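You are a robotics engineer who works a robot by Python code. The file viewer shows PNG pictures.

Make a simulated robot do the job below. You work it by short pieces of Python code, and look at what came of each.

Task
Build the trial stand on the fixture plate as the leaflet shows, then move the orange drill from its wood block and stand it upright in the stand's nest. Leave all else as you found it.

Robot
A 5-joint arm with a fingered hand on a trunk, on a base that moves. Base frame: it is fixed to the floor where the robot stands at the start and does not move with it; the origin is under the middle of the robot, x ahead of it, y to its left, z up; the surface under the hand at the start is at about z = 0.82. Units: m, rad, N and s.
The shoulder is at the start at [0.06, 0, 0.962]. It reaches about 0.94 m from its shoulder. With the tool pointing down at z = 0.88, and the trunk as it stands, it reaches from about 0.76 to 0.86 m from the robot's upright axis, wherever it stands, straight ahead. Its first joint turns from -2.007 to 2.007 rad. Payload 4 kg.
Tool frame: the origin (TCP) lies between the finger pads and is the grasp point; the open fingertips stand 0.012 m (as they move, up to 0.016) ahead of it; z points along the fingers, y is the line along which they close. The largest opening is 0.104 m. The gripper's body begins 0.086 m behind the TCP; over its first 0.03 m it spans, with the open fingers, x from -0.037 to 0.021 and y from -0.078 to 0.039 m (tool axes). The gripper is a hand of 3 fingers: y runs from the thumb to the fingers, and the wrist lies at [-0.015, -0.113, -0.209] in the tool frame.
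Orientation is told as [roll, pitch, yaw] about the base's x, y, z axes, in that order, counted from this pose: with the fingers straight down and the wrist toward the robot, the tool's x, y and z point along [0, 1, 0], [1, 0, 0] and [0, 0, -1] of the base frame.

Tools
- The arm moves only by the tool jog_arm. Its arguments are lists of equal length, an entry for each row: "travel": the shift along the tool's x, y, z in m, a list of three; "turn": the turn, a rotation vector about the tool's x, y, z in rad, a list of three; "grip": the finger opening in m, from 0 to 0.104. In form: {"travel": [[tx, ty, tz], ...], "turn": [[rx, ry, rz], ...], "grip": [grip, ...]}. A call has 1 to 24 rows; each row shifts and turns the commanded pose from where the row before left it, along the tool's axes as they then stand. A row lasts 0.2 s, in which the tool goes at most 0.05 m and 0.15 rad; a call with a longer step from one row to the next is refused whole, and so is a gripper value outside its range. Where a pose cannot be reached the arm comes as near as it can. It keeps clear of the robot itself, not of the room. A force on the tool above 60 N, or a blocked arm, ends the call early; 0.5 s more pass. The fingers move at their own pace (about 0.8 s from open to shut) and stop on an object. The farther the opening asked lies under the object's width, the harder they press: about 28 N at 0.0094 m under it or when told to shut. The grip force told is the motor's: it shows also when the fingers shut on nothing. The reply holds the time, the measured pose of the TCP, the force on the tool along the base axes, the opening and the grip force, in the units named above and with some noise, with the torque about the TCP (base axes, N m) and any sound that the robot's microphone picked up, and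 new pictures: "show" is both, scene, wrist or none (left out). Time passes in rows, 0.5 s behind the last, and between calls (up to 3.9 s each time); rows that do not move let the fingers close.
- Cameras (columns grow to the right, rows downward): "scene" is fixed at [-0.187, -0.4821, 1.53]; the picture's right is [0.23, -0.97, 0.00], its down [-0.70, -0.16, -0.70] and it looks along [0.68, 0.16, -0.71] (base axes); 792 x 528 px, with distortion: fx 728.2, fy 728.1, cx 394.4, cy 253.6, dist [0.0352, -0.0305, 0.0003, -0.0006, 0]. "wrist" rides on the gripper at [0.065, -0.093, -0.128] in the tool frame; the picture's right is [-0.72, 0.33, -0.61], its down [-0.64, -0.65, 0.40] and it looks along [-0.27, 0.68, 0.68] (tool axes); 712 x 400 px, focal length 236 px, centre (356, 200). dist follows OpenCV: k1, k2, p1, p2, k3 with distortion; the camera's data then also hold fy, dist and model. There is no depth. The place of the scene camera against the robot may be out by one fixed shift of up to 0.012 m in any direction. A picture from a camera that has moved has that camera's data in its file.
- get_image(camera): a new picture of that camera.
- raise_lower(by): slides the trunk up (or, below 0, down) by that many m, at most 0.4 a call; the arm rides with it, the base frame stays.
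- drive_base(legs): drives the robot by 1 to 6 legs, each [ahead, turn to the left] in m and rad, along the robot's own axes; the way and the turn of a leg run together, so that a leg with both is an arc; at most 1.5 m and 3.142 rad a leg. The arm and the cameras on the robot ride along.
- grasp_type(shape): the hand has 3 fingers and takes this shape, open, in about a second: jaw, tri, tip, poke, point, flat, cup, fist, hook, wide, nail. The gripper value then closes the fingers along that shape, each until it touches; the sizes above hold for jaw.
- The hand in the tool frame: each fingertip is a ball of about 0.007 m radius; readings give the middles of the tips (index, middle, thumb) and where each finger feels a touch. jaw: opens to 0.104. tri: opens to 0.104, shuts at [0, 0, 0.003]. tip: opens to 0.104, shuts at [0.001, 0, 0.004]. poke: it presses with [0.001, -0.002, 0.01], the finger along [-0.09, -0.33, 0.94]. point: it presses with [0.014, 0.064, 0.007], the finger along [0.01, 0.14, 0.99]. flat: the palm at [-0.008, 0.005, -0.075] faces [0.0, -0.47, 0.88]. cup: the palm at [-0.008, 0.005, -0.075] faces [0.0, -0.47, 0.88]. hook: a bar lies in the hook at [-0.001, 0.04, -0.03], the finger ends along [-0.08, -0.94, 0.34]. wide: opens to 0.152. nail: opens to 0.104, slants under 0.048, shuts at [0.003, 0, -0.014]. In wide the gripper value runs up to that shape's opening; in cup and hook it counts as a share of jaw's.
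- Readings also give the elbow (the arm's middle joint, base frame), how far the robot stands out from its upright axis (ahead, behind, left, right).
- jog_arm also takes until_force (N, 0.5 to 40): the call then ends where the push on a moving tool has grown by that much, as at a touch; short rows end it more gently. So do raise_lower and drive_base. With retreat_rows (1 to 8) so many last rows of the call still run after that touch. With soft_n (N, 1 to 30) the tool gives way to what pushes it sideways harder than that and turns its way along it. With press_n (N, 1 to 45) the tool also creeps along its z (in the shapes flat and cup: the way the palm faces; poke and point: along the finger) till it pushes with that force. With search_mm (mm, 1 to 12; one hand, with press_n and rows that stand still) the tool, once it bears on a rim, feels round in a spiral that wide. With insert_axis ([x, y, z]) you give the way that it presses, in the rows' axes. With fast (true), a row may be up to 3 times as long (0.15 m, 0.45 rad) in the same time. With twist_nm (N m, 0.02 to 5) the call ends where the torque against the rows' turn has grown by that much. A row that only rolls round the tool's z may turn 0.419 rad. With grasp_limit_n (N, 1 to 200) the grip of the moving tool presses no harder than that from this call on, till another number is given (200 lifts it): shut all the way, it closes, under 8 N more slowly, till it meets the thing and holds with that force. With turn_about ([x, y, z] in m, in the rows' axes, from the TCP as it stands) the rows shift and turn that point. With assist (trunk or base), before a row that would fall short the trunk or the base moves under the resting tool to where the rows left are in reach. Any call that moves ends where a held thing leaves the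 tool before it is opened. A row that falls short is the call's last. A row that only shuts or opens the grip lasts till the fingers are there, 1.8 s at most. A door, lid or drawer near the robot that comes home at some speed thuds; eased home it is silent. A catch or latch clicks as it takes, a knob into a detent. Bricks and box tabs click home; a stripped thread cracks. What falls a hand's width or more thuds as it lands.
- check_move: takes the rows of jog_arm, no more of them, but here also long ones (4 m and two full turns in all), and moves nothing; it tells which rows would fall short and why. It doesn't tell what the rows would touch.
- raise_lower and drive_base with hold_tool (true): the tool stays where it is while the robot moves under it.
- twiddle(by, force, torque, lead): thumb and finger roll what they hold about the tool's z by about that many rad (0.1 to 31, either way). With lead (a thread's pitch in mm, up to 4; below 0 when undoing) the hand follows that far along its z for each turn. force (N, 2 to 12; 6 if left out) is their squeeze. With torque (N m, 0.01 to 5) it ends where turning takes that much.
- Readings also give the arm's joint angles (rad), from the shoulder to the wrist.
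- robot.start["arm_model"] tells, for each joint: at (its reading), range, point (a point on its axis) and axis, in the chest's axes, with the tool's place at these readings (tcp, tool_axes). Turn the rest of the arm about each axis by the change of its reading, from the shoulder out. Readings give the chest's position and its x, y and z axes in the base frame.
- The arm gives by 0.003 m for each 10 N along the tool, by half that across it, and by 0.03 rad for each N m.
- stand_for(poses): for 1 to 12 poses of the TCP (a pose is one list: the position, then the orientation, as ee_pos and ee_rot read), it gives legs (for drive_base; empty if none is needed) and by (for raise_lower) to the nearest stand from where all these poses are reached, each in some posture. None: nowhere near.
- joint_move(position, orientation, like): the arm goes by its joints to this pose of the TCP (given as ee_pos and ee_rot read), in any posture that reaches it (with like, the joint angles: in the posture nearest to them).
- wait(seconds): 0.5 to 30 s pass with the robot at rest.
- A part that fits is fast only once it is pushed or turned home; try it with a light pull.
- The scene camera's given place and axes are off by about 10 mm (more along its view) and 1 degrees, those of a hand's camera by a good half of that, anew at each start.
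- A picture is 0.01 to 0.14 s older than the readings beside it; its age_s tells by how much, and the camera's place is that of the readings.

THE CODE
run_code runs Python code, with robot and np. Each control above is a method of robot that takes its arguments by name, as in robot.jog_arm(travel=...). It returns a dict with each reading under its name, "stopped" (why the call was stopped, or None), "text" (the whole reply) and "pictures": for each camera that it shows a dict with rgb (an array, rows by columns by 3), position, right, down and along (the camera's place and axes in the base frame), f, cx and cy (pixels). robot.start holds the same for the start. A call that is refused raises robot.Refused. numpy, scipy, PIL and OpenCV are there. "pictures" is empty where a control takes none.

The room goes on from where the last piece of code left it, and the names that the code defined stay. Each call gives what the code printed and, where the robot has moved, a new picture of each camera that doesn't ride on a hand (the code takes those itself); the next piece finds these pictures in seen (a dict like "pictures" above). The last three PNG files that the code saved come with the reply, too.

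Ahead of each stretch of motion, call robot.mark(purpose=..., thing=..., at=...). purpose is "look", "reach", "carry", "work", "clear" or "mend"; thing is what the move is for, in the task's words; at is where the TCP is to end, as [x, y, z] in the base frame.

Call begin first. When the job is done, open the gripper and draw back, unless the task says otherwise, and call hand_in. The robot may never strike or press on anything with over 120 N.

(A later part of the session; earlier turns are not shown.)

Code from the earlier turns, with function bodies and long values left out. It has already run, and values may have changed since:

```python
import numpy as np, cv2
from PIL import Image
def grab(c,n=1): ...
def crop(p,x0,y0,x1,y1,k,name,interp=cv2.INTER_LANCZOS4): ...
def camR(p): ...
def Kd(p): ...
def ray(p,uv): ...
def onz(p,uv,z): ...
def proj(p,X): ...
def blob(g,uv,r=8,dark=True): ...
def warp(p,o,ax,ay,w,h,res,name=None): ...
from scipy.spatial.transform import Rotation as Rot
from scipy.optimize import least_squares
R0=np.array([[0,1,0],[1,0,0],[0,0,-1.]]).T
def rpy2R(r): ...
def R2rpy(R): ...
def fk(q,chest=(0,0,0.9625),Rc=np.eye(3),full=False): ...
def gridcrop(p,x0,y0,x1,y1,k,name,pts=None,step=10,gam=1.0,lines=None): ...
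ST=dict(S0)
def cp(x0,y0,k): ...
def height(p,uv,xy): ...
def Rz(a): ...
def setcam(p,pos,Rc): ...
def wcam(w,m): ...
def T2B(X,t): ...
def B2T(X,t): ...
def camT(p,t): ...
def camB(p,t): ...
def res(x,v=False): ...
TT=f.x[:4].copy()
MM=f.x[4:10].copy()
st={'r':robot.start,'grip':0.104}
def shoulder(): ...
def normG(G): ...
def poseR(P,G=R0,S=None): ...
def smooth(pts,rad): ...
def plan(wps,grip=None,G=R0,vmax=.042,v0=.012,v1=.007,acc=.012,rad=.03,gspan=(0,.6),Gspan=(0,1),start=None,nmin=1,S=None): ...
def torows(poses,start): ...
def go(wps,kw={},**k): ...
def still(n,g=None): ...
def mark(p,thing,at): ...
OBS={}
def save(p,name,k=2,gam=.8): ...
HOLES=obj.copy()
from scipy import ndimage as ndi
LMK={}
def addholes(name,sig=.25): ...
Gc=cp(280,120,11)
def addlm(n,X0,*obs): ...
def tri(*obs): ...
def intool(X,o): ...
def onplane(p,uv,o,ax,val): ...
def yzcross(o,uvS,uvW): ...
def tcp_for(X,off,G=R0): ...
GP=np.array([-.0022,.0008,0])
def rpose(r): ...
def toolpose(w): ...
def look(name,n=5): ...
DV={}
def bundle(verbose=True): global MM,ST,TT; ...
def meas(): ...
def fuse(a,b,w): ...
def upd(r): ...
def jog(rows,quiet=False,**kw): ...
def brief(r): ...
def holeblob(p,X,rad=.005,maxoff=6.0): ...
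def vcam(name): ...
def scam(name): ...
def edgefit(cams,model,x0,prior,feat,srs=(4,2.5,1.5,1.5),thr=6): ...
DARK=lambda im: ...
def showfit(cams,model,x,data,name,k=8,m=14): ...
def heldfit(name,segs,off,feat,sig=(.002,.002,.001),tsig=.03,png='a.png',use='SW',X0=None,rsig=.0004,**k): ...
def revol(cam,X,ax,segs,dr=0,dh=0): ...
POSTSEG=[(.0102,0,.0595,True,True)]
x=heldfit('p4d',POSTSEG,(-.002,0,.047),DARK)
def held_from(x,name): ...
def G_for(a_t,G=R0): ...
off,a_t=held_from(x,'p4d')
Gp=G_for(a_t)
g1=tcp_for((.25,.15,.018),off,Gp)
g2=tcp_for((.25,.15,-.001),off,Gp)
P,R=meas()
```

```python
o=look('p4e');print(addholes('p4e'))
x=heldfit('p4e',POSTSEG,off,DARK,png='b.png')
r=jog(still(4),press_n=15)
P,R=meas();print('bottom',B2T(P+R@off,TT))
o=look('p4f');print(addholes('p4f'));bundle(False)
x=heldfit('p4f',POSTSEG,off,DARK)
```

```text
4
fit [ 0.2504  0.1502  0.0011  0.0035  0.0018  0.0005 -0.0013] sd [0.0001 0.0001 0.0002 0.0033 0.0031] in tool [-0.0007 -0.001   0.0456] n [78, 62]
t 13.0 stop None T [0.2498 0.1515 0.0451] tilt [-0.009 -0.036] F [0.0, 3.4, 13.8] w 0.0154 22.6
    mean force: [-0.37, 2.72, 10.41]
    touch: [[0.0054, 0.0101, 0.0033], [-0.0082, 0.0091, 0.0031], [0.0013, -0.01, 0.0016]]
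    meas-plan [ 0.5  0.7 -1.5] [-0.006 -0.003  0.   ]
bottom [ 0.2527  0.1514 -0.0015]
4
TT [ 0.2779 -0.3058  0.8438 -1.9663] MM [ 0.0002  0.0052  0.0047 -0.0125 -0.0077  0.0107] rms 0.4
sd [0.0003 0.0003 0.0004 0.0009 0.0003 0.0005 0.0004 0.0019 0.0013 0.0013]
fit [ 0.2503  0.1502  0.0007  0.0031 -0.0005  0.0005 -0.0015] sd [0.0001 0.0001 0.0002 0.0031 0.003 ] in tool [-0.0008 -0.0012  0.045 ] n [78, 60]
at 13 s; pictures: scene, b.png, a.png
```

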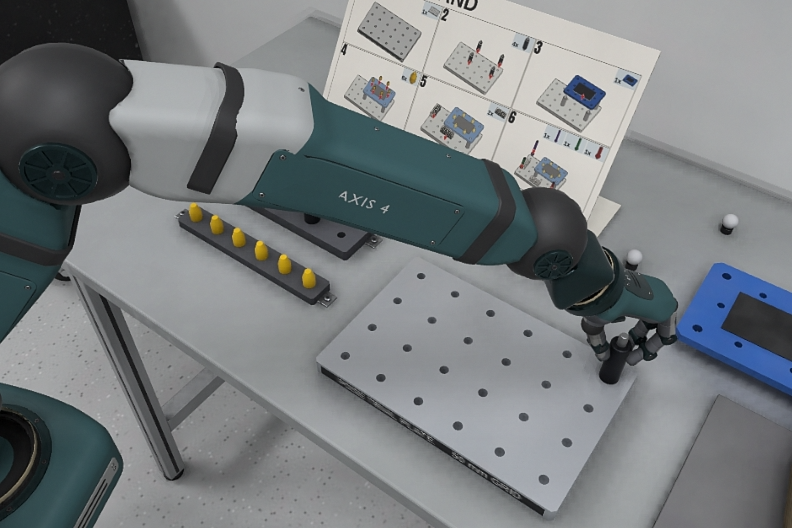

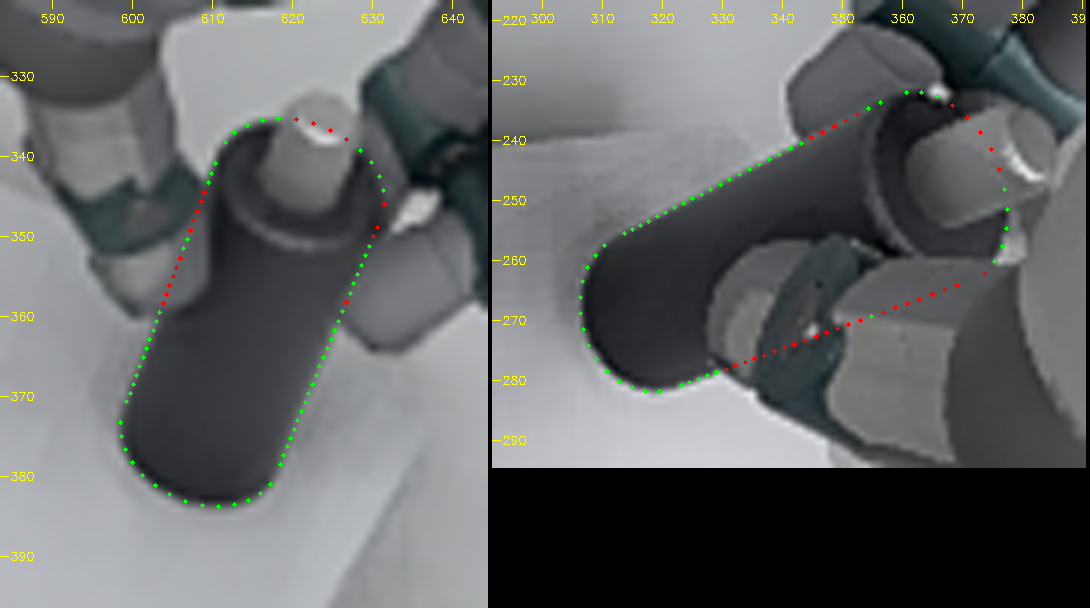

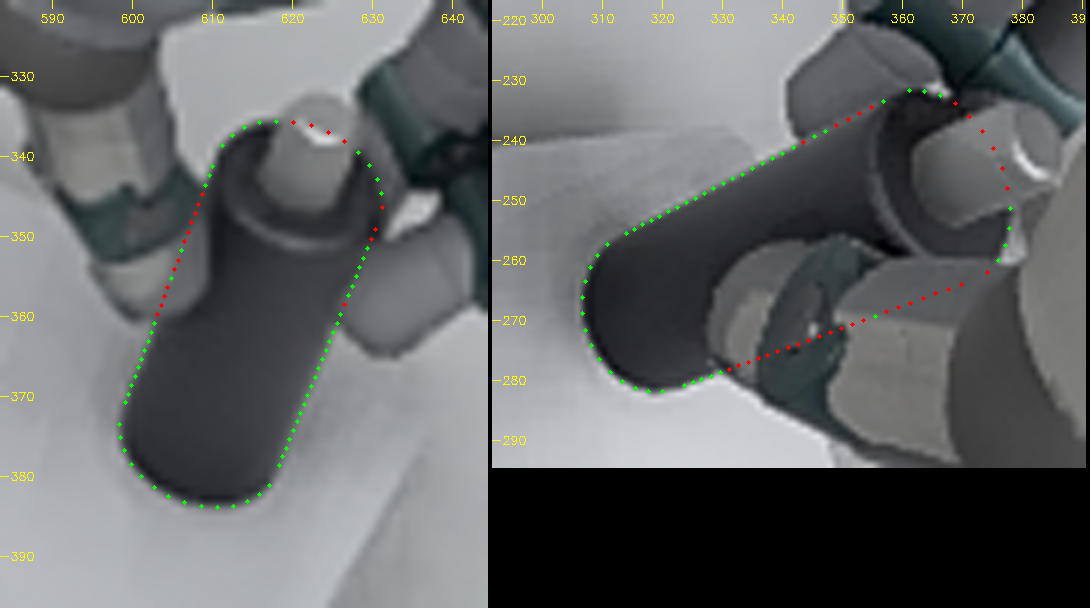

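```python
def zrows(dz,n,ns=0,g=None):
    P,R=meas();t=(R.T@np.array([0,0,dz/n])).tolist()
    return dict(travel=[t]*n+[[0,0,0]]*ns,turn=[[0,0,0]]*(n+ns),grip=[st['grip'] if g is None else g]*(n+ns))
r=jog(zrows(.007,3,2))
o=look('p4g');addholes('p4g')
x=heldfit('p4g',POSTSEG,off,DARK)
```

```text
t 14.1 stop None T [0.2482 0.1509 0.0467] tilt [-0.01  -0.028] F [0.5, 1.9, 2.0] w 0.0154 22.4
    mean force: [-0.05, 0.97, 2.77]
    touch: [[0.0051, 0.0096, 0.0028], [-0.008, 0.0092, 0.0034], [0.001, -0.0093, 0.0017]]
    meas-plan [-1.4 -0.4 -5.5] [ 0.007  0.003 -0.001]
fit [ 0.2502  0.1505  0.      0.0072 -0.0009  0.0006 -0.0011] sd [0.0001 0.0001 0.0002 0.0031 0.0031] in tool [-0.0012 -0.0002  0.0467] n [78, 63]
at 14 s; pictures: scene, a.png
```

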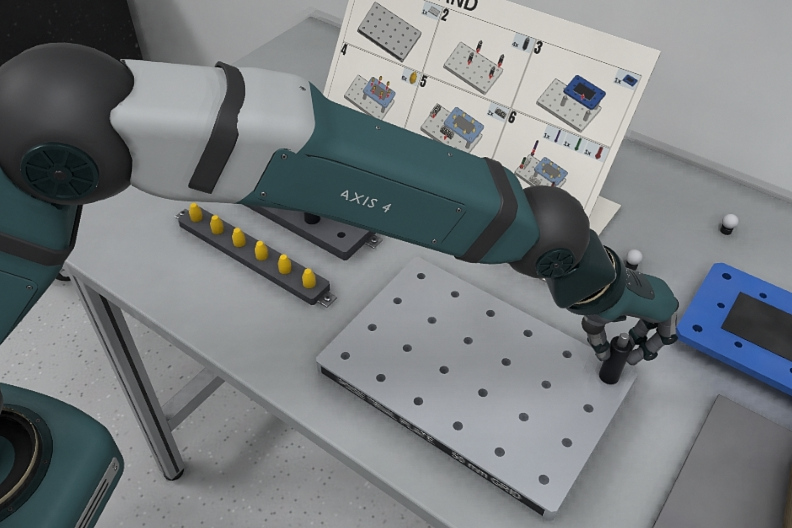

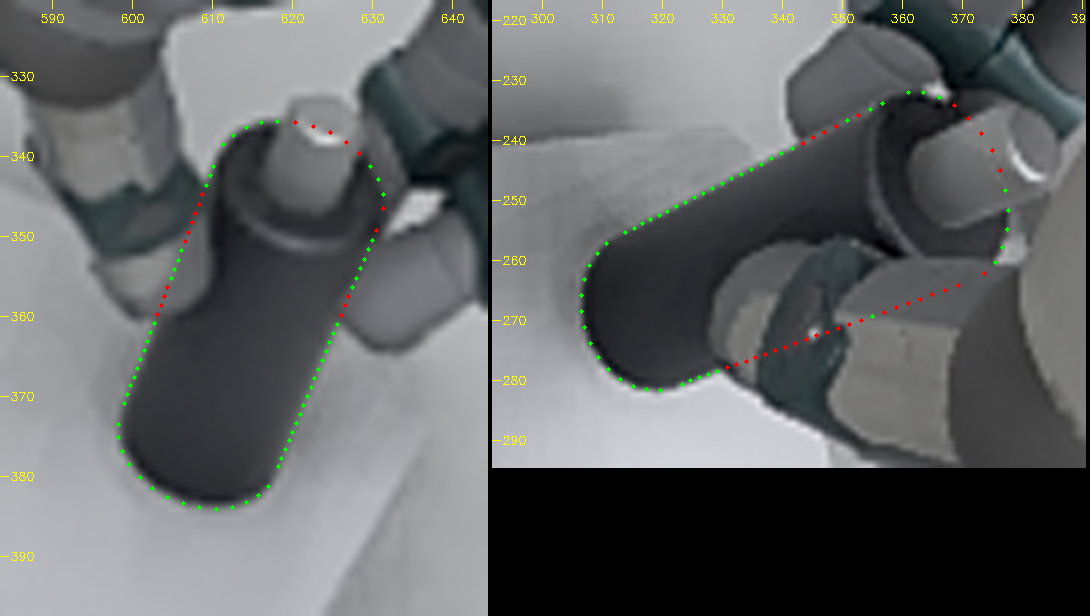

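```python
r=jog(zrows(.004,2,2))
o=look('p4h');addholes('p4h')
x=heldfit('p4h',POSTSEG,off,DARK)
```

```text
t 15.0 stop None T [0.2482 0.1511 0.0501] tilt [-0.01  -0.028] F [0.1, 0.9, -1.3] w 0.0153 22.4
    mean force: [-0.08, 0.31, -0.67]
    touch: [[0.0035, 0.0099, 0.0034], [-0.0083, 0.0099, 0.0035], [-0.0001, -0.0091, 0.0014]]
    meas-plan [ 0.   0.3 -1.4] [0.001 0.    0.   ]
fit [ 0.2502  0.1505  0.0026  0.0282 -0.0015  0.0006 -0.001 ] sd [0.0001 0.0001 0.0002 0.0029 0.0033] in tool [-0.0014 -0.0003  0.0475] n [77, 65]
at 15 s; pictures: scene, a.png
```

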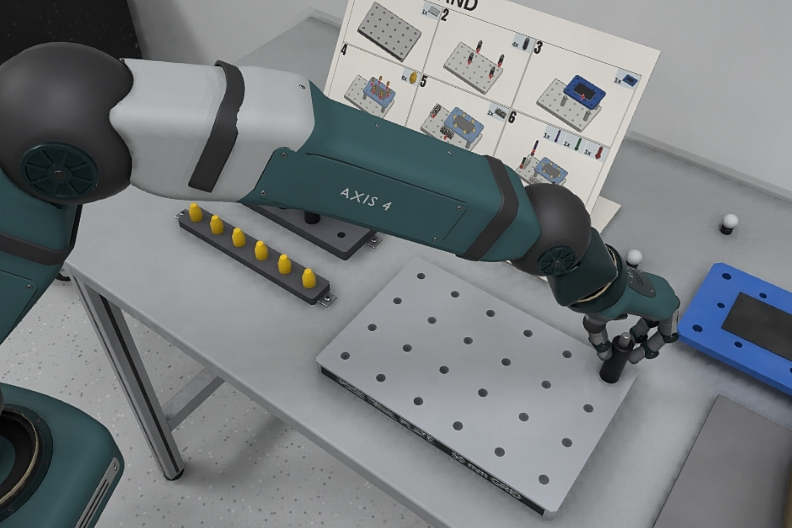

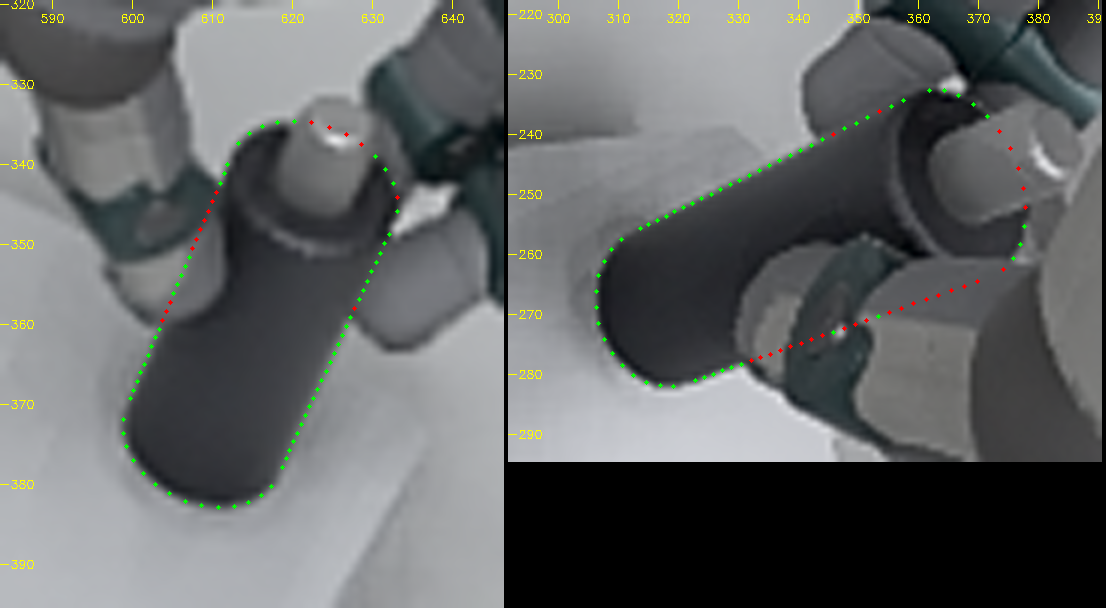

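```python
r=jog(zrows(-.006,3,0))
def stool(name):
    P,R=vcam(name)[1];c=camB(ST,TT);return setcam(c,R.T@(c['position']-P),camR(c)@R)
c1=cp(290,130,8);c2=cp(520,230,6)
for n,a,b in [('mid PIP',(680,238),(937,570)),('mid DIP',(600,405),(815,667)),('idx PIP',(522,195),(828,468)),('thumb IP',(300,460),(518,607))]:
    print(n,tri((stool('p4c'),c1(*a)),(stool('p4d'),c2(*b))))
for n,xs in [('mid PIP open',(-.020,-.022,-.024))]:
    print([onplane(ST,Gc(980,322),OBS['p4a'],0,x).round(4) for x in xs])
for u in(-.18,-.23,-.28):
    g=tcp_for((u,.1533,.04),GP);Pb=T2B(g,TT);R=poseR(Pb)
    print(u,[(R.T@(T2B(LMK['rod%d'%i],TT)-Pb)).round(4).tolist() for i in range(3)])
```

```text
t 15.9 stop None T [0.2488 0.1508 0.0467] tilt [-0.01  -0.032] F [-0.7, 2.0, 4.5] w 0.0154 22.6
    touch: [[0.0037, 0.0099, 0.0025], [-0.0078, 0.0107, 0.0029], [-0.0006, -0.0088, 0.0023]]
    meas-plan [ 0.5 -0.3  2.6] [-0.003 -0.001  0.001]
mid PIP [-0.0229  0.0408 -0.0358]
mid DIP [-0.0175  0.0296 -0.0058]
idx PIP [ 0.0025  0.0327 -0.0338]
thumb IP [-0.0055 -0.0206 -0.0169]
[array([-0.02  ,  0.0506, -0.0356]), array([-0.022 ,  0.0489, -0.0376]), array([-0.024 ,  0.0471, -0.0397])]
-0.18 [[0.0764, 0.0505, -0.0198], [0.0264, 0.0536, -0.0552], [-0.0233, 0.0571, -0.0901]]
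-0.23 [[0.0208, 0.0567, -0.0198], [-0.0293, 0.0545, -0.0552], [-0.0791, 0.0527, -0.0901]]
-0.28 [[-0.0347, 0.0518, -0.0198], [-0.0842, 0.0444, -0.0552], [-0.1336, 0.0374, -0.0901]]
at 16 s; pictures: scene
```

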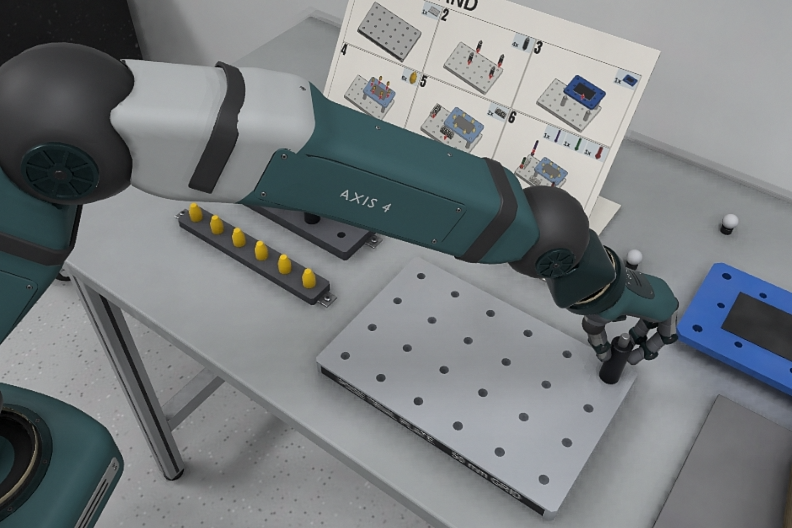

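```python
def Gp_(pitch=0,lean=0): return normG(rpy2R([lean,pitch,0]))
def cmd(): return st['cmd'] if st.get('cmd') is not None else meas()
def resync():
    P,R=rpose(st['r'])[:2];F=np.array(st['r']['wrist_force']);st['cmd']=(P-F*np.array([.0002,.0002,.00048])*(np.linalg.norm(F)>2),R)
def jog(rows,quiet=False,free=True,**kw):
    n=len(rows['grip']); P,R=cmd()
    for t,u in zip(rows['travel'],rows['turn']): P=P+R@np.array(t); R=R@Rot.from_rotvec(u).as_matrix()
    for i in range(0,n,24):
        r=upd(robot.jog_arm(**{k:v[i:i+24] for k,v in rows.items()},**kw)); st['grip']=rows['grip'][min(n,i+24)-1]
        if r['stopped']: break
    m=meas();F=np.linalg.norm(r['wrist_force'])
    if r['stopped'] or any(k in kw for k in('press_n','soft_n','assist')):
        resync()
        if not r['stopped'] and 'soft_n' not in kw: st['cmd']=(st['cmd'][0],fuse((P,R),m,.7)[1])
    elif free and (F<2.5 or st.get('load')):
        e=np.linalg.norm(m[0]-P);w=.55 if e<.0015 else .25 if e<.004 else 0
        st['cmd']=(fuse((P,R),m,w)[0],fuse((P,R),m,.65 if e<.004 else .2)[1]); st['est']=fuse(st['cmd'],m,.6)
    else: st['cmd']=(P,R)
    if not quiet:
        brief(r); print('    meas-plan',((m[0]-P)@Rz(TT[3])*1000).round(1),(Rot.from_matrix(m[1]@R.T).as_rotvec()).round(3))
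    return r
def go(wps,kw={},pre=None,free=True,**k):
    g0=st['grip']
    if pre: st['grip']=pre['grip'][-1]
    rows,poses=plan(wps,start=cmd(),**k); st['grip']=g0
    if pre: rows={key:pre[key]+rows[key] for key in rows}
    return jog(rows,free=free,**kw)
def here(): return B2T(cmd()[0],TT)
resync()
GPOST=Gp_(-.10);GP=np.array([-.0018,.0003,.003])
mark('clear','black post',here()+[0,0,.05])
r=jog(still(1,.030),free=False,quiet=True)
g=tcp_for((-.18,.1533,.037),GP,GPOST);h=here()
mark('reach','black post',g)
r=go([(h[0],h[1],.115),(0,.11,.11),(g[0],.115,.10),(g[0],.146,.086)],grip=.027,gspan=(.3,.6),G=GPOST,Gspan=(.15,.7),rad=[.025,.1,.04])
o=look('p3a');w=vcam('p3a')[0]
gridcrop(w,250,100,450,330,5,'a.png',proj(w,[LMK['post2'],LMK['rod2']]),gam=.7);gridcrop(o['S'],260,100,380,240,7,'b.png',gam=.7);
```

```text
t 21.1 stop None T [-0.1814  0.1468  0.0839] tilt [ 0.001 -0.1  ] F [0.1, 0.3, 0.1] w 0.0257 0.0
    meas-plan [ 0.5  0.9 -2.4] [ 0.002 -0.    -0.003]
at 21 s; pictures: scene, a.png, b.png
```

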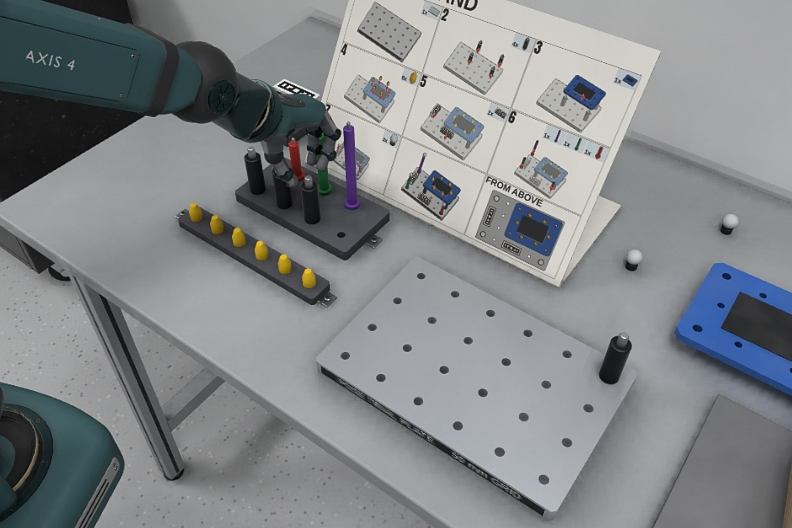

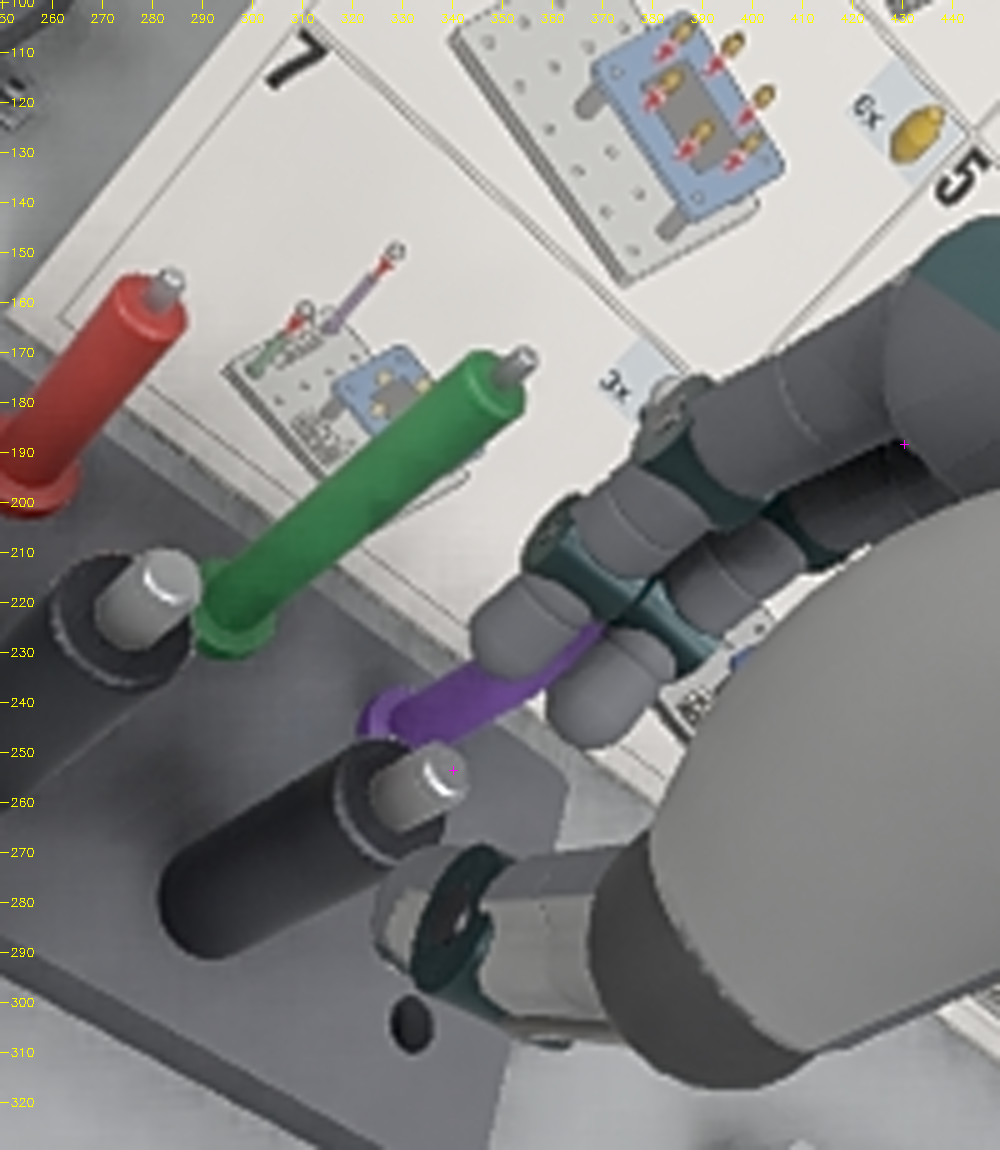

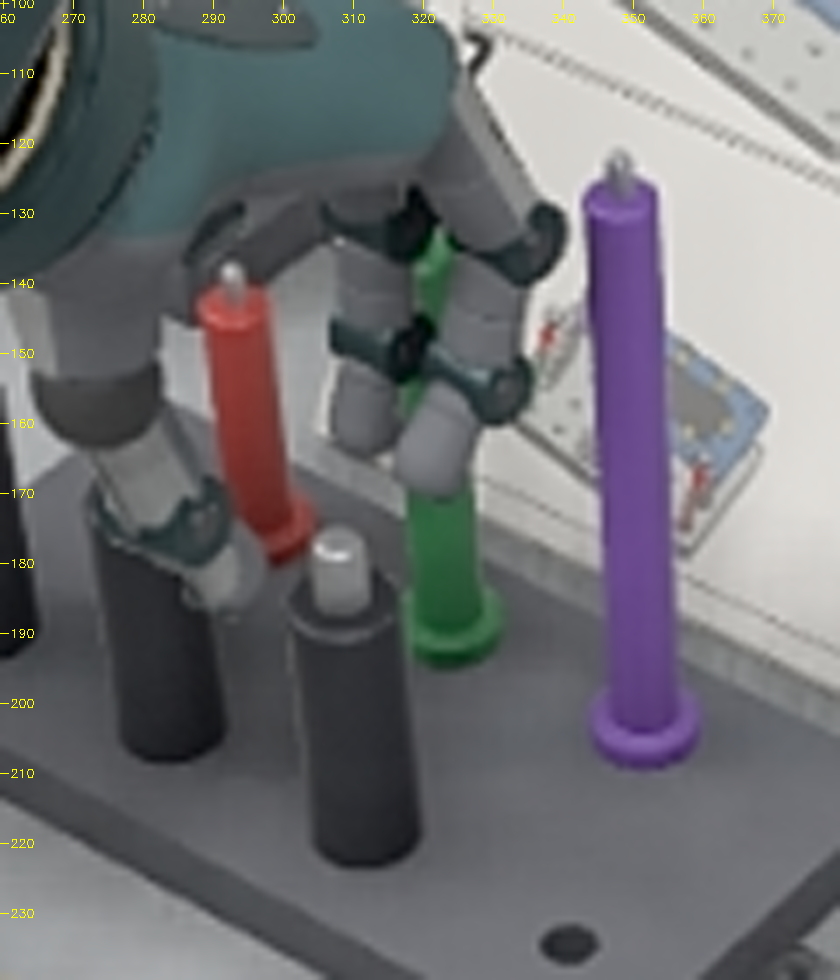

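```python
FEAT=dict(dark=DARK,
 green=lambda im:(im[...,1]-.5*(im[...,0]+im[...,2]))*1.0,
 red=lambda im:(im[...,0]-.5*(im[...,1]+im[...,2]))*.7,
 purple=lambda im:(.5*(im[...,0]+im[...,2])-im[...,1])*1.2,
 yellow=lambda im:(.5*(im[...,0]+im[...,1])-im[...,2])*.6,
 blue=lambda im:(im[...,2]-im[...,0])*.6,
 light=lambda im:im.mean(2))
RODSEG={k:[(.0062,.004,h,False,True)] for k,h in(('red',.058),('green',.093),('purple',.128))}
WORLD={}
for i,u in enumerate((-.28,-.23,-.18)): WORLD['post%d'%i]=(np.array([u,.1533,-.006]),[(.0103,0.0005,.059,True,True)],'dark')
WORLD['post3']=(np.array([.25,.15,0]),[(.0103,0.0005,.059,True,True)],'dark')
for k,u in(('red',-.255),('green',-.205),('purple',-.155)): WORLD[k]=(np.array([u,.208,-.006]),RODSEG[k],k)
YSEG=[(.008,0,.012,True,False),(.0042,.024,.024,False,True)]
for i in range(6): WORLD['y%d'%i]=(np.array([-.31+.04*i,.0652,-.0114]),YSEG,'yellow')
WH=[(h,.005) for h in HOLES]+[(np.array([-.13,.1533,-.006]),.0053)]
def findedges(cam,p,t,n,g,sr,thr):
    u=proj(cam,p);tt=proj(cam,p+t*1e-4)-u;nn=np.c_[tt[:,1],-tt[:,0]];nn/=np.linalg.norm(nn,axis=1)[:,None]+1e-12
    nn*=np.sign(((proj(cam,p+n*1e-4)-u)*nn).sum(1))[:,None]
    ss=np.arange(-sr-1,sr+1.01,.1);q=np.clip(u[:,None]+nn[:,None]*ss[None,:,None],-5,2000)
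    pr=ndi.map_coordinates(g,[q[...,1],q[...,0]],order=3,mode='nearest',prefilter=False)
    gr=(pr[:,:-10]-pr[:,10:]);sm=ss[5:-5];k=gr.argmax(1);pk=gr.max(1)
    ok=(pk>thr)&(k>0)&(k<len(sm)-1)&(u[:,0]>2)&(u[:,1]>2)&(u[:,0]<g.shape[1]-3)&(u[:,1]<g.shape[0]-3)&((p-cam['position'])@cam['along']>0.02)
    return ok,u+nn*sm[k][:,None],nn
def locate(name,skip=(),png=None,ps=.001,rs=.003,apply=True,sr0=4):
    o=OBS[name];d=np.zeros(6);gs={}
    def cam(d): return camT(wcam(dict(o['W'],tp=(o['P']+d[:3],Rot.from_rotvec(d[3:]).as_matrix()@o['R'])),MM),TT)
    for sr in(sr0,2,1.3):
        c=cam(d);Ps=[];Es=[];Ns=[];HX=[];HU=[]
        for k,(X,segs,ft) in WORLD.items():
            if k in skip: continue
            if ft not in gs: gs[ft]=FEAT[ft](o['W']['rgb'])
            p,t,n=revol(c,X,[0,0,1],segs);ok,e,nn=findedges(c,p,t,n,gs[ft],sr,6)
            Ps+=list(p[ok]);Es+=list(e[ok]);Ns+=list(nn[ok])
        for X,rad in WH:
            b=holeblob(c,X,rad,max(2,sr+1))
            if b is not None: HX.append(X);HU.append(b[0])
        Ps,Es,Ns=np.array(Ps),np.array(Es),np.array(Ns)
        def res(d):
            c=cam(d);r=[d[:3]/ps,d[3:]/rs]
            if len(Ps): r.append(((proj(c,Ps)-Es)*Ns).sum(1)/.5*.5)
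            if HX: r.append((proj(c,np.array(HX))-np.array(HU)).ravel()/.3)
            return np.concatenate(r)
        n0=6
        def loss(z):
            rho=np.empty((3,len(z)));s2=np.ones(len(z))*4;s2[6:6+len(Ps)]=.25;s2[:6]=100;t=1+z/s2
            rho[0]=s2*np.log(t);rho[1]=1/t;rho[2]=-1/(s2*t*t);return rho
        f=least_squares(res,d,loss=loss,x_scale=.001,max_nfev=15);d=f.x
    DV[name]=d;c,tp_=vcam(name)
    inl=int((np.abs(((proj(c,Ps)-Es)*Ns).sum(1))<.6).sum()) if len(Ps) else 0
    print('locate',name,'dT mm',(d[:3]@Rz(TT[3])*1000).round(1),'rot',d[3:].round(4),'edges',inl,'/',len(Ps),'holes',len(HX),(np.abs(proj(c,np.array(HX))-np.array(HU)).mean().round(2) if HX else ''),'TCP',B2T(tp_[0],TT))
    if apply:
        st['est']=tp_
        if np.linalg.norm(o['r']['wrist_force'])<2.5 or st.get('load'): st['cmd']=(tp_[0],fuse(cmd(),tp_,.5)[1])
    if png:
        im=gridcrop(c,0,0,712,400,2,None,step=50,gam=.75)
        if len(Ps):
            for a,e,n in zip(proj(c,Ps),Es,Ns): cv2.circle(im,tuple(np.round((a+.5)*2-.5).astype(int).tolist()),1,(0,255,0) if abs((a-e)@n)<.6 else (255,0,0),-1)
        for h in HU: cv2.circle(im,tuple(np.round((h+.5)*2-.5).astype(int).tolist()),2,(0,255,255),-1)
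        Image.fromarray(im).save(png)
locate('p3a',png='a.png')
```

```text
locate p3a dT mm [1.1 0.1 0.5] rot [ 0.0013 -0.0028 -0.0011] edges 381 / 481 holes 4 0.14 TCP [-0.1803  0.1469  0.0845]
at 21 s; pictures: a.png
```

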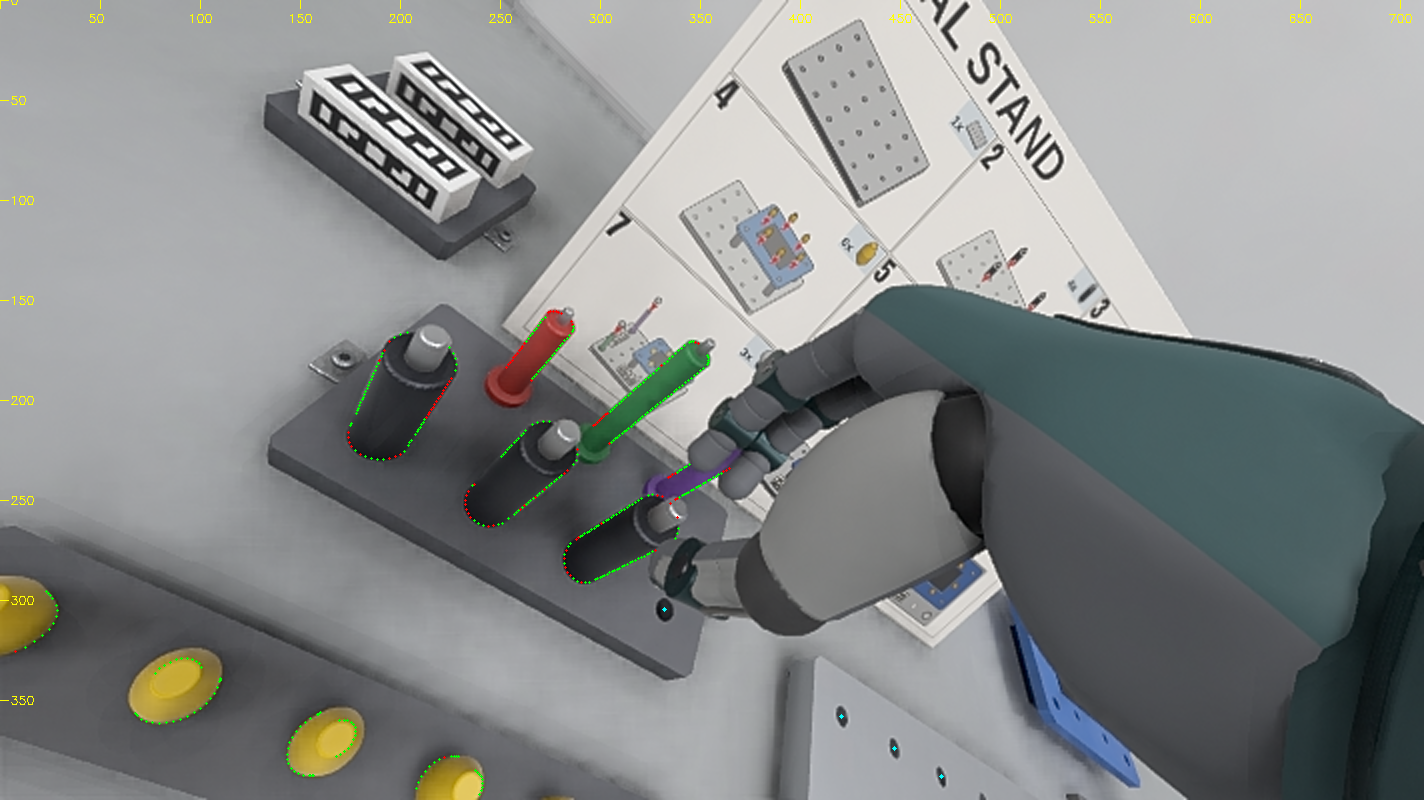

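```python
g=tcp_for((-.18,.1530,.037),GP,GPOST)
r=go([g+[0,0,.032],g],G=GPOST,rad=.012,vmax=.022,v1=.005,kw=dict())
o=look('p3b',3);locate('p3b')
print('post in tool',vcam('p3b')[1][1].T@(T2B((-.18,.1533,.037),TT)-vcam('p3b')[1][0]))
gridcrop(o['S'],260,100,380,240,7,'b.png',gam=.7);
r=jog(still(2,0.006),free=False)
del WORLD['post2'];WH.append((np.array([-.18,.1533,-.006]),.0053))
off0=cmd()[1].T@(T2B((-.18,.1533,-.006),TT)-cmd()[0]);print(off0)
t=tcp_for((.25,.05,.024),off0,GPOST);h=here()
mark('carry','black post',tcp_for((.25,.05,0),off0,GPOST))
r=go([h+[0,0,.048],(h[0]+.03,.12,.09),(.22,.055,.088),t],G=GPOST,rad=[.022,.04,.04],v0=.006,acc=.007)
o=look('p3c');locate('p3c')
x=heldfit('p3c',POSTSEG,off0,DARK)
```

```text
t 22.2 stop None T [-0.1819  0.1532  0.0397] tilt [ 0.002 -0.101] F [0.8, 0.0, 0.1] w 0.0257 0.0
    meas-plan [-0.1  1.  -0.4] [ 0.002 -0.002 -0.002]
locate p3b dT mm [0.2 0.2 0.3] rot [ 0.0033 -0.0013 -0.0018] edges 278 / 421 holes 2 0.03 TCP [-0.1817  0.1533  0.04  ]
post in tool [-0.0017 -0.0002  0.0029]
t 23.4 stop None T [-0.182   0.1531  0.0395] tilt [ 0.003 -0.099] F [-0.7, -0.3, 0.0] w 0.0122 21.7
    mean force: [-0.45, 0.27, 0.25]
    touch: [[0.0026, 0.0109, 0.0044], [-0.0096, 0.0113, 0.0038], [-0.0007, -0.009, 0.0029]]
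    meas-plan [-0.3 -0.2 -0.4] [ 0.     0.001 -0.   ]
[-0.0018 -0.0045  0.0457]
t 27.5 stop None T [0.2478 0.0519 0.0716] tilt [-0.002 -0.101] F [0.2, -0.1, -0.6] w 0.0116 17.2
    touch: [[0.0028, 0.0095, 0.0033], [-0.0084, 0.0105, 0.0027], [-0.0012, -0.0092, 0.0035]]
    meas-plan [-1.2  0.6  2. ] [-0.002  0.003  0.007]
locate p3c dT mm [0.2 0.1 0.6] rot [0.0011 0.001  0.0027] edges 63 / 79 holes 10 0.07 TCP [0.248  0.052  0.0722]
fit [ 0.2508  0.0498  0.027   0.0013 -0.004   0.0006 -0.0013] sd [0.0001 0.0001 0.0002 0.0028 0.0036] in tool [-0.0033 -0.0036  0.0451] n [72, 58]
at 27 s; pictures: scene, b.png, a.png
```

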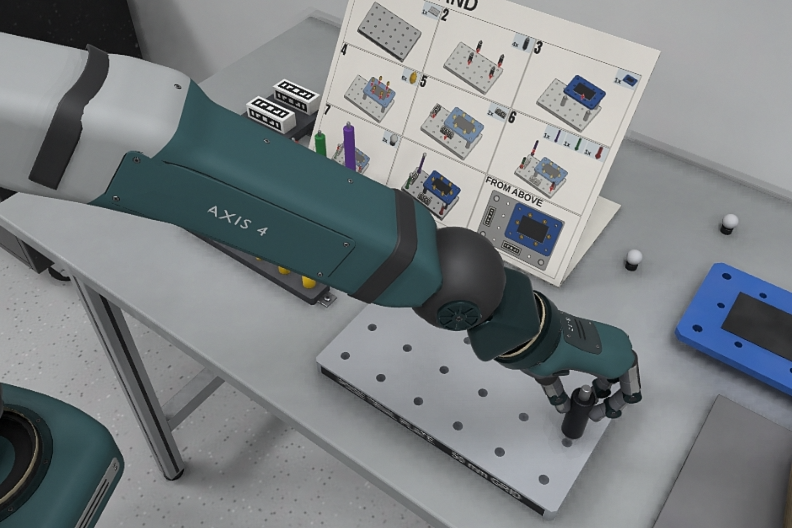

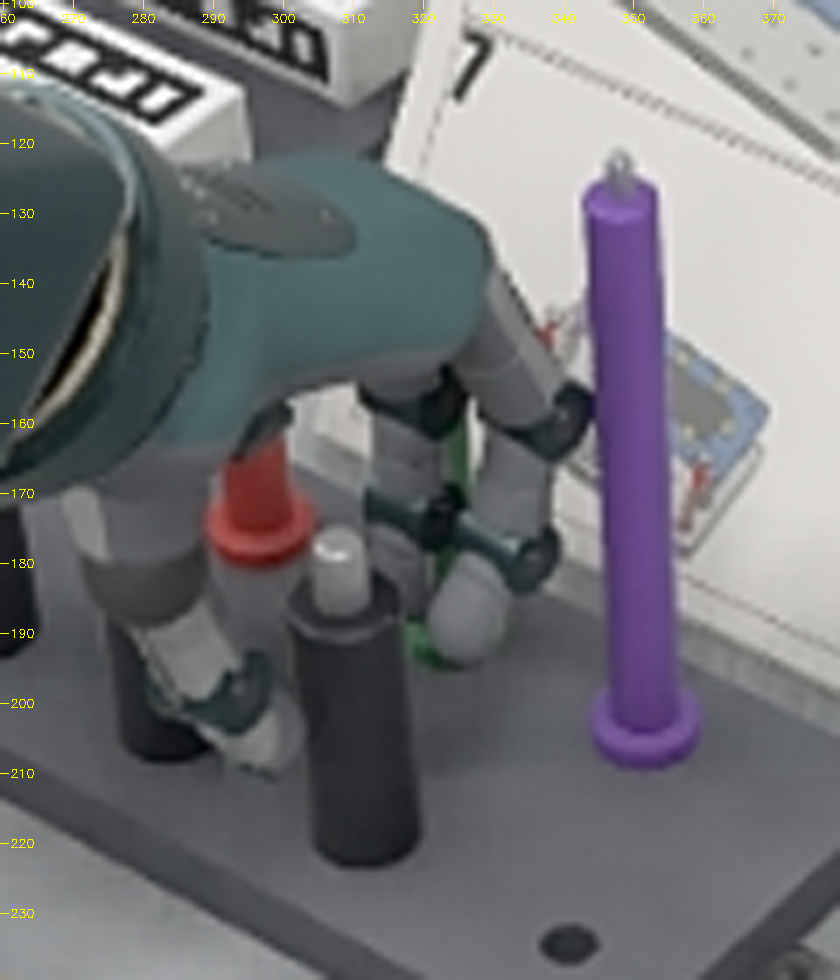

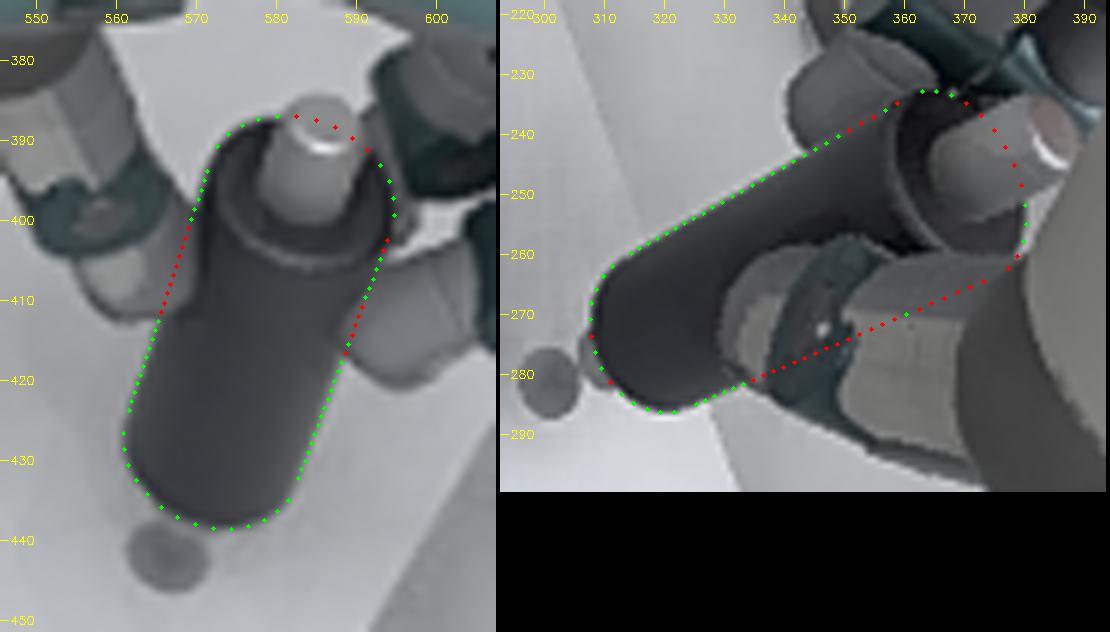

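```python
def insert(x,name,tgt,peg=.014,over=.0045,thing='',force=8,Gfix=None,vmax=.005):
    off,a_t=held_from(x,name);Gi=G_for(a_t,normG(cmd()[1])) if Gfix is None else Gfix;tgt=np.array(tgt,float)
    mark('work',thing,tcp_for(tgt,off,Gi))
    z1=min(peg+.004,x[2]-tgt[2]-.001)
    g1=tcp_for(tgt+[0,0,z1],off,Gi);g2=tcp_for(tgt-[0,0,over],off,Gi)
    fr=np.linalg.norm(g1-here());fr=fr/(fr+z1+over)
    r=go([g1,g2],G=Gi,Gspan=(0,fr),rad=.002,vmax=vmax,v0=.005,v1=.005,kw=dict(until_force=force),free=False)
    P,R=meas();b=B2T(P+R@off,TT);print('bottom-target mm',((b-tgt)*1000).round(1));return off,b-tgt,r
off,e,r=insert(x,'p3c',(.25,.05,0),thing='black post')
o=look('p3d',3);locate('p3d',apply=False);x=heldfit('p3d',POSTSEG,off,DARK)
```

```text
t 29.6 stop stopped in row 7: the force on the tool changed by as much as was asked; the commanded pose now lies on the row's line, as far along as the tool got T [0.2467 0.0509 0.0453] tilt [-0.003 -0.099] F [1.0, 0.4, 2.6] w 0.0123 18.4
    touch: [[0.0036, 0.0089, 0.0034], [-0.0083, 0.0103, 0.0044], [-0.0016, -0.0105, 0.0034]]
    stopped in row 7: the force on the tool changed by as much as was asked; the commanded pose now lies on the row's line, as far along as the tool got
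    meas-plan [-0.4 -1.4  4.5] [-0.    -0.004 -0.005]
bottom-target mm [-0.5 -1.2  0. ]
locate p3d dT mm [0.5 1.1 0.6] rot [0.0009 0.0003 0.001 ] edges 62 / 77 holes 9 0.06 TCP [0.2472 0.052  0.0459]
fit [ 0.2495  0.0505  0.0009  0.0014  0.0005  0.0005 -0.0013] sd [0.0001 0.0001 0.0002 0.003  0.0028] in tool [-0.0025 -0.0036  0.0449] n [72, 64]
at 30 s; pictures: scene, a.png
```

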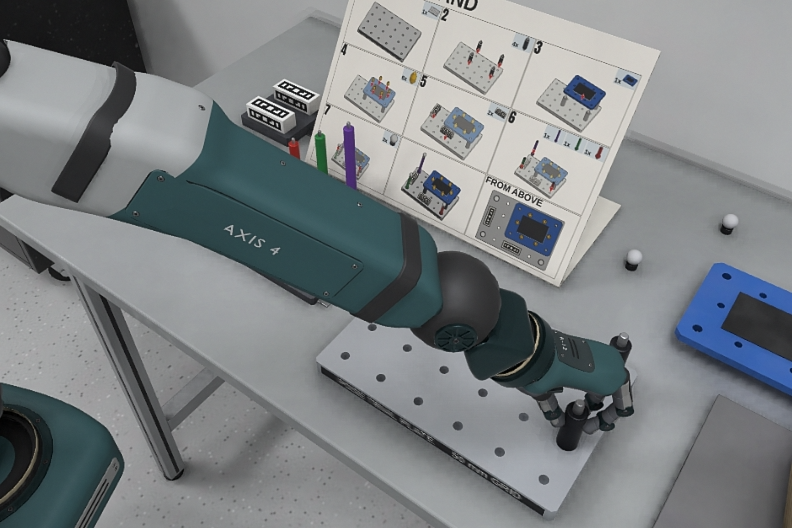

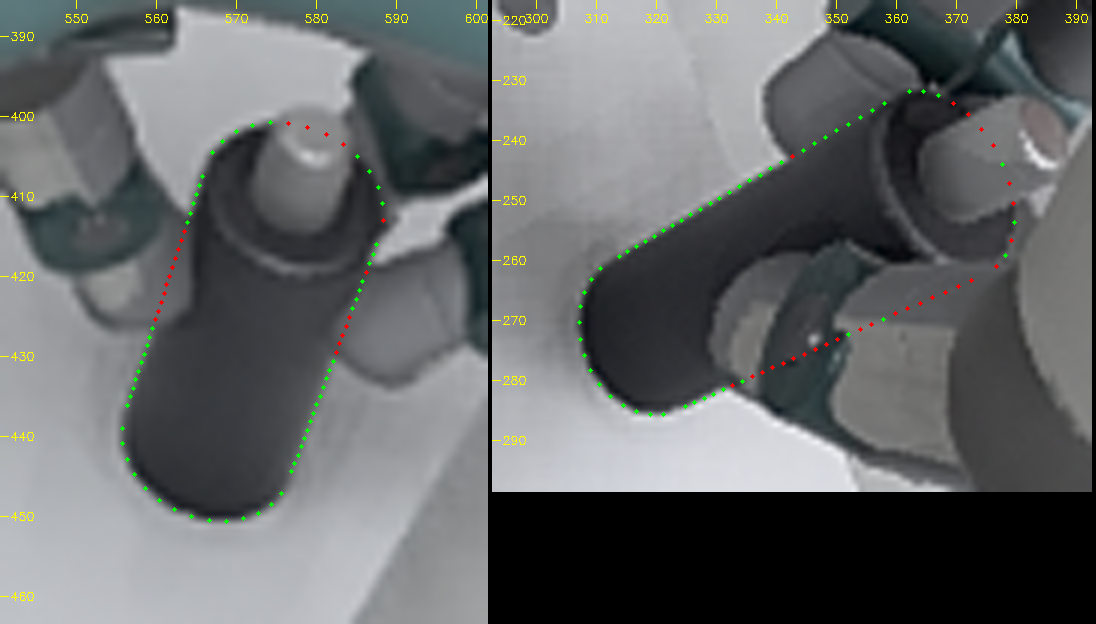

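```python
PSEG=[(.0103,0.0005,.059,True,True)]
WORLD['post2']=(np.array([.25,.05,0]),PSEG,'dark')
def drophole(X): WH[:]=[h for h in WH if np.linalg.norm(h[0]-np.array(X))>.003]
drophole((.25,.05,0));drophole((.25,.15,0))
def fetch_post(i,u,tgt,via):
    mark('clear','black post',here()+[0,0,.05])
    r=jog(still(1,.030),free=False,quiet=True)
    g=tcp_for((u,.1530,.037),GP,GPOST);h=here()
    mark('reach','black post',g)
    r=go([(h[0],h[1],.115),(g[0]+.03,.115,.105),(g[0],.147,.086)],grip=.028,gspan=(.3,.6),G=GPOST,Gspan=(.15,.7),rad=[.025,.05])
    n='q%d'%i
    o=look(n+'a',3);locate(n+'a')
    g=tcp_for((u,.1530,.037),GP,GPOST)
    r=go([g+[0,0,.032],g],G=GPOST,rad=.012,vmax=.022,v1=.005)
    o=look(n+'b',3);locate(n+'b');P,R=vcam(n+'b')[1]
    e=R.T@(T2B((u,.1533,.037),TT)-P);print('post in tool',e)
    assert np.linalg.norm((e-GP)[:2])<.0025
    r=jog(still(2,0.005),free=False)
    del WORLD['post%d'%i];WH.append((np.array([u,.1533,-.006]),.0053))
    off0=cmd()[1].T@(T2B((u,.1533,-.006),TT)-cmd()[0])
    t=tcp_for(np.array(tgt)+[0,0,.023],off0,GPOST);h=here()
    mark('carry','black post',tcp_for(tgt,off0,GPOST))
    r=go([h+[0,0,.048],(h[0]+.03,.12,.09),(t[0]-.03,via,.088),t],G=GPOST,rad=[.022,.04,.04],v0=.006,acc=.007)
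    o=look(n+'c');locate(n+'c')
    return heldfit(n+'c',POSTSEG,off0,DARK),n+'c'
x,nm=fetch_post(1,-.23,(.1,.15,0),.14)
```

```text
t 34.6 stop None T [-0.2322  0.1475  0.0853] tilt [-0.002 -0.096] F [0.2, -0.4, 0.0] w 0.028 0.1
    meas-plan [-0.6  0.7 -1. ] [-0.001  0.007  0.005]
locate q1a dT mm [ 1.  -0.2  0.5] rot [-0.0016 -0.0007  0.0017] edges 283 / 333 holes 2 0.1 TCP [-0.2312  0.1473  0.0858]
t 35.9 stop None T [-0.2332  0.1524  0.038 ] tilt [-0.001 -0.097] F [1.4, 0.4, -0.6] w 0.028 0.2
    meas-plan [-1.7  0.  -2.3] [0.    0.006 0.007]
locate q1b dT mm [0.3 0.3 0.7] rot [-0.0014  0.0001  0.0017] edges 207 / 281 holes 1 0.22 TCP [-0.2329  0.1527  0.0387]
post in tool [-0.0029  0.0003  0.0017]
t 37.4 stop None T [-0.2336  0.1525  0.038 ] tilt [-0.002 -0.094] F [-0.5, 0.6, -0.5] w 0.0155 23.2
    mean force: [-0.04, 0.19, 0.22]
    touch: [[0.003, 0.0089, 0.0027], [-0.0108, 0.012, 0.0034], [-0.0012, -0.0075, 0.0029]]
    meas-plan [-0.6 -0.2 -0.7] [0.001 0.003 0.003]
t 38.6 stop stopped in row 4: the held thing left the tool; the commanded pose is now the measured one T [-0.2334  0.1529  0.0626] tilt [ 0.002 -0.096] F [-0.2, 0.8, 0.2] w 0.0061 21.9
    stopped in row 4: the held thing left the tool; the commanded pose is now the measured one
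    meas-plan [-330.6    1.8   -5.1] [0.004 0.002 0.63 ]
locate q1c dT mm [ 0.2 -0.2  0.5] rot [-0.0001 -0.0004 -0.0001] edges 175 / 210 holes 3 0.08 TCP [-0.2332  0.1526  0.0631]
fit [-0.2283  0.1561  0.0104 -0.0038  0.0014 -0.0016  0.0092] sd [0.0005 0.0007 0.0009 0.0085 0.013 ] in tool [-0.005  -0.0018  0.0527] n [26, 26]
at 39 s; pictures: scene, a.png
```

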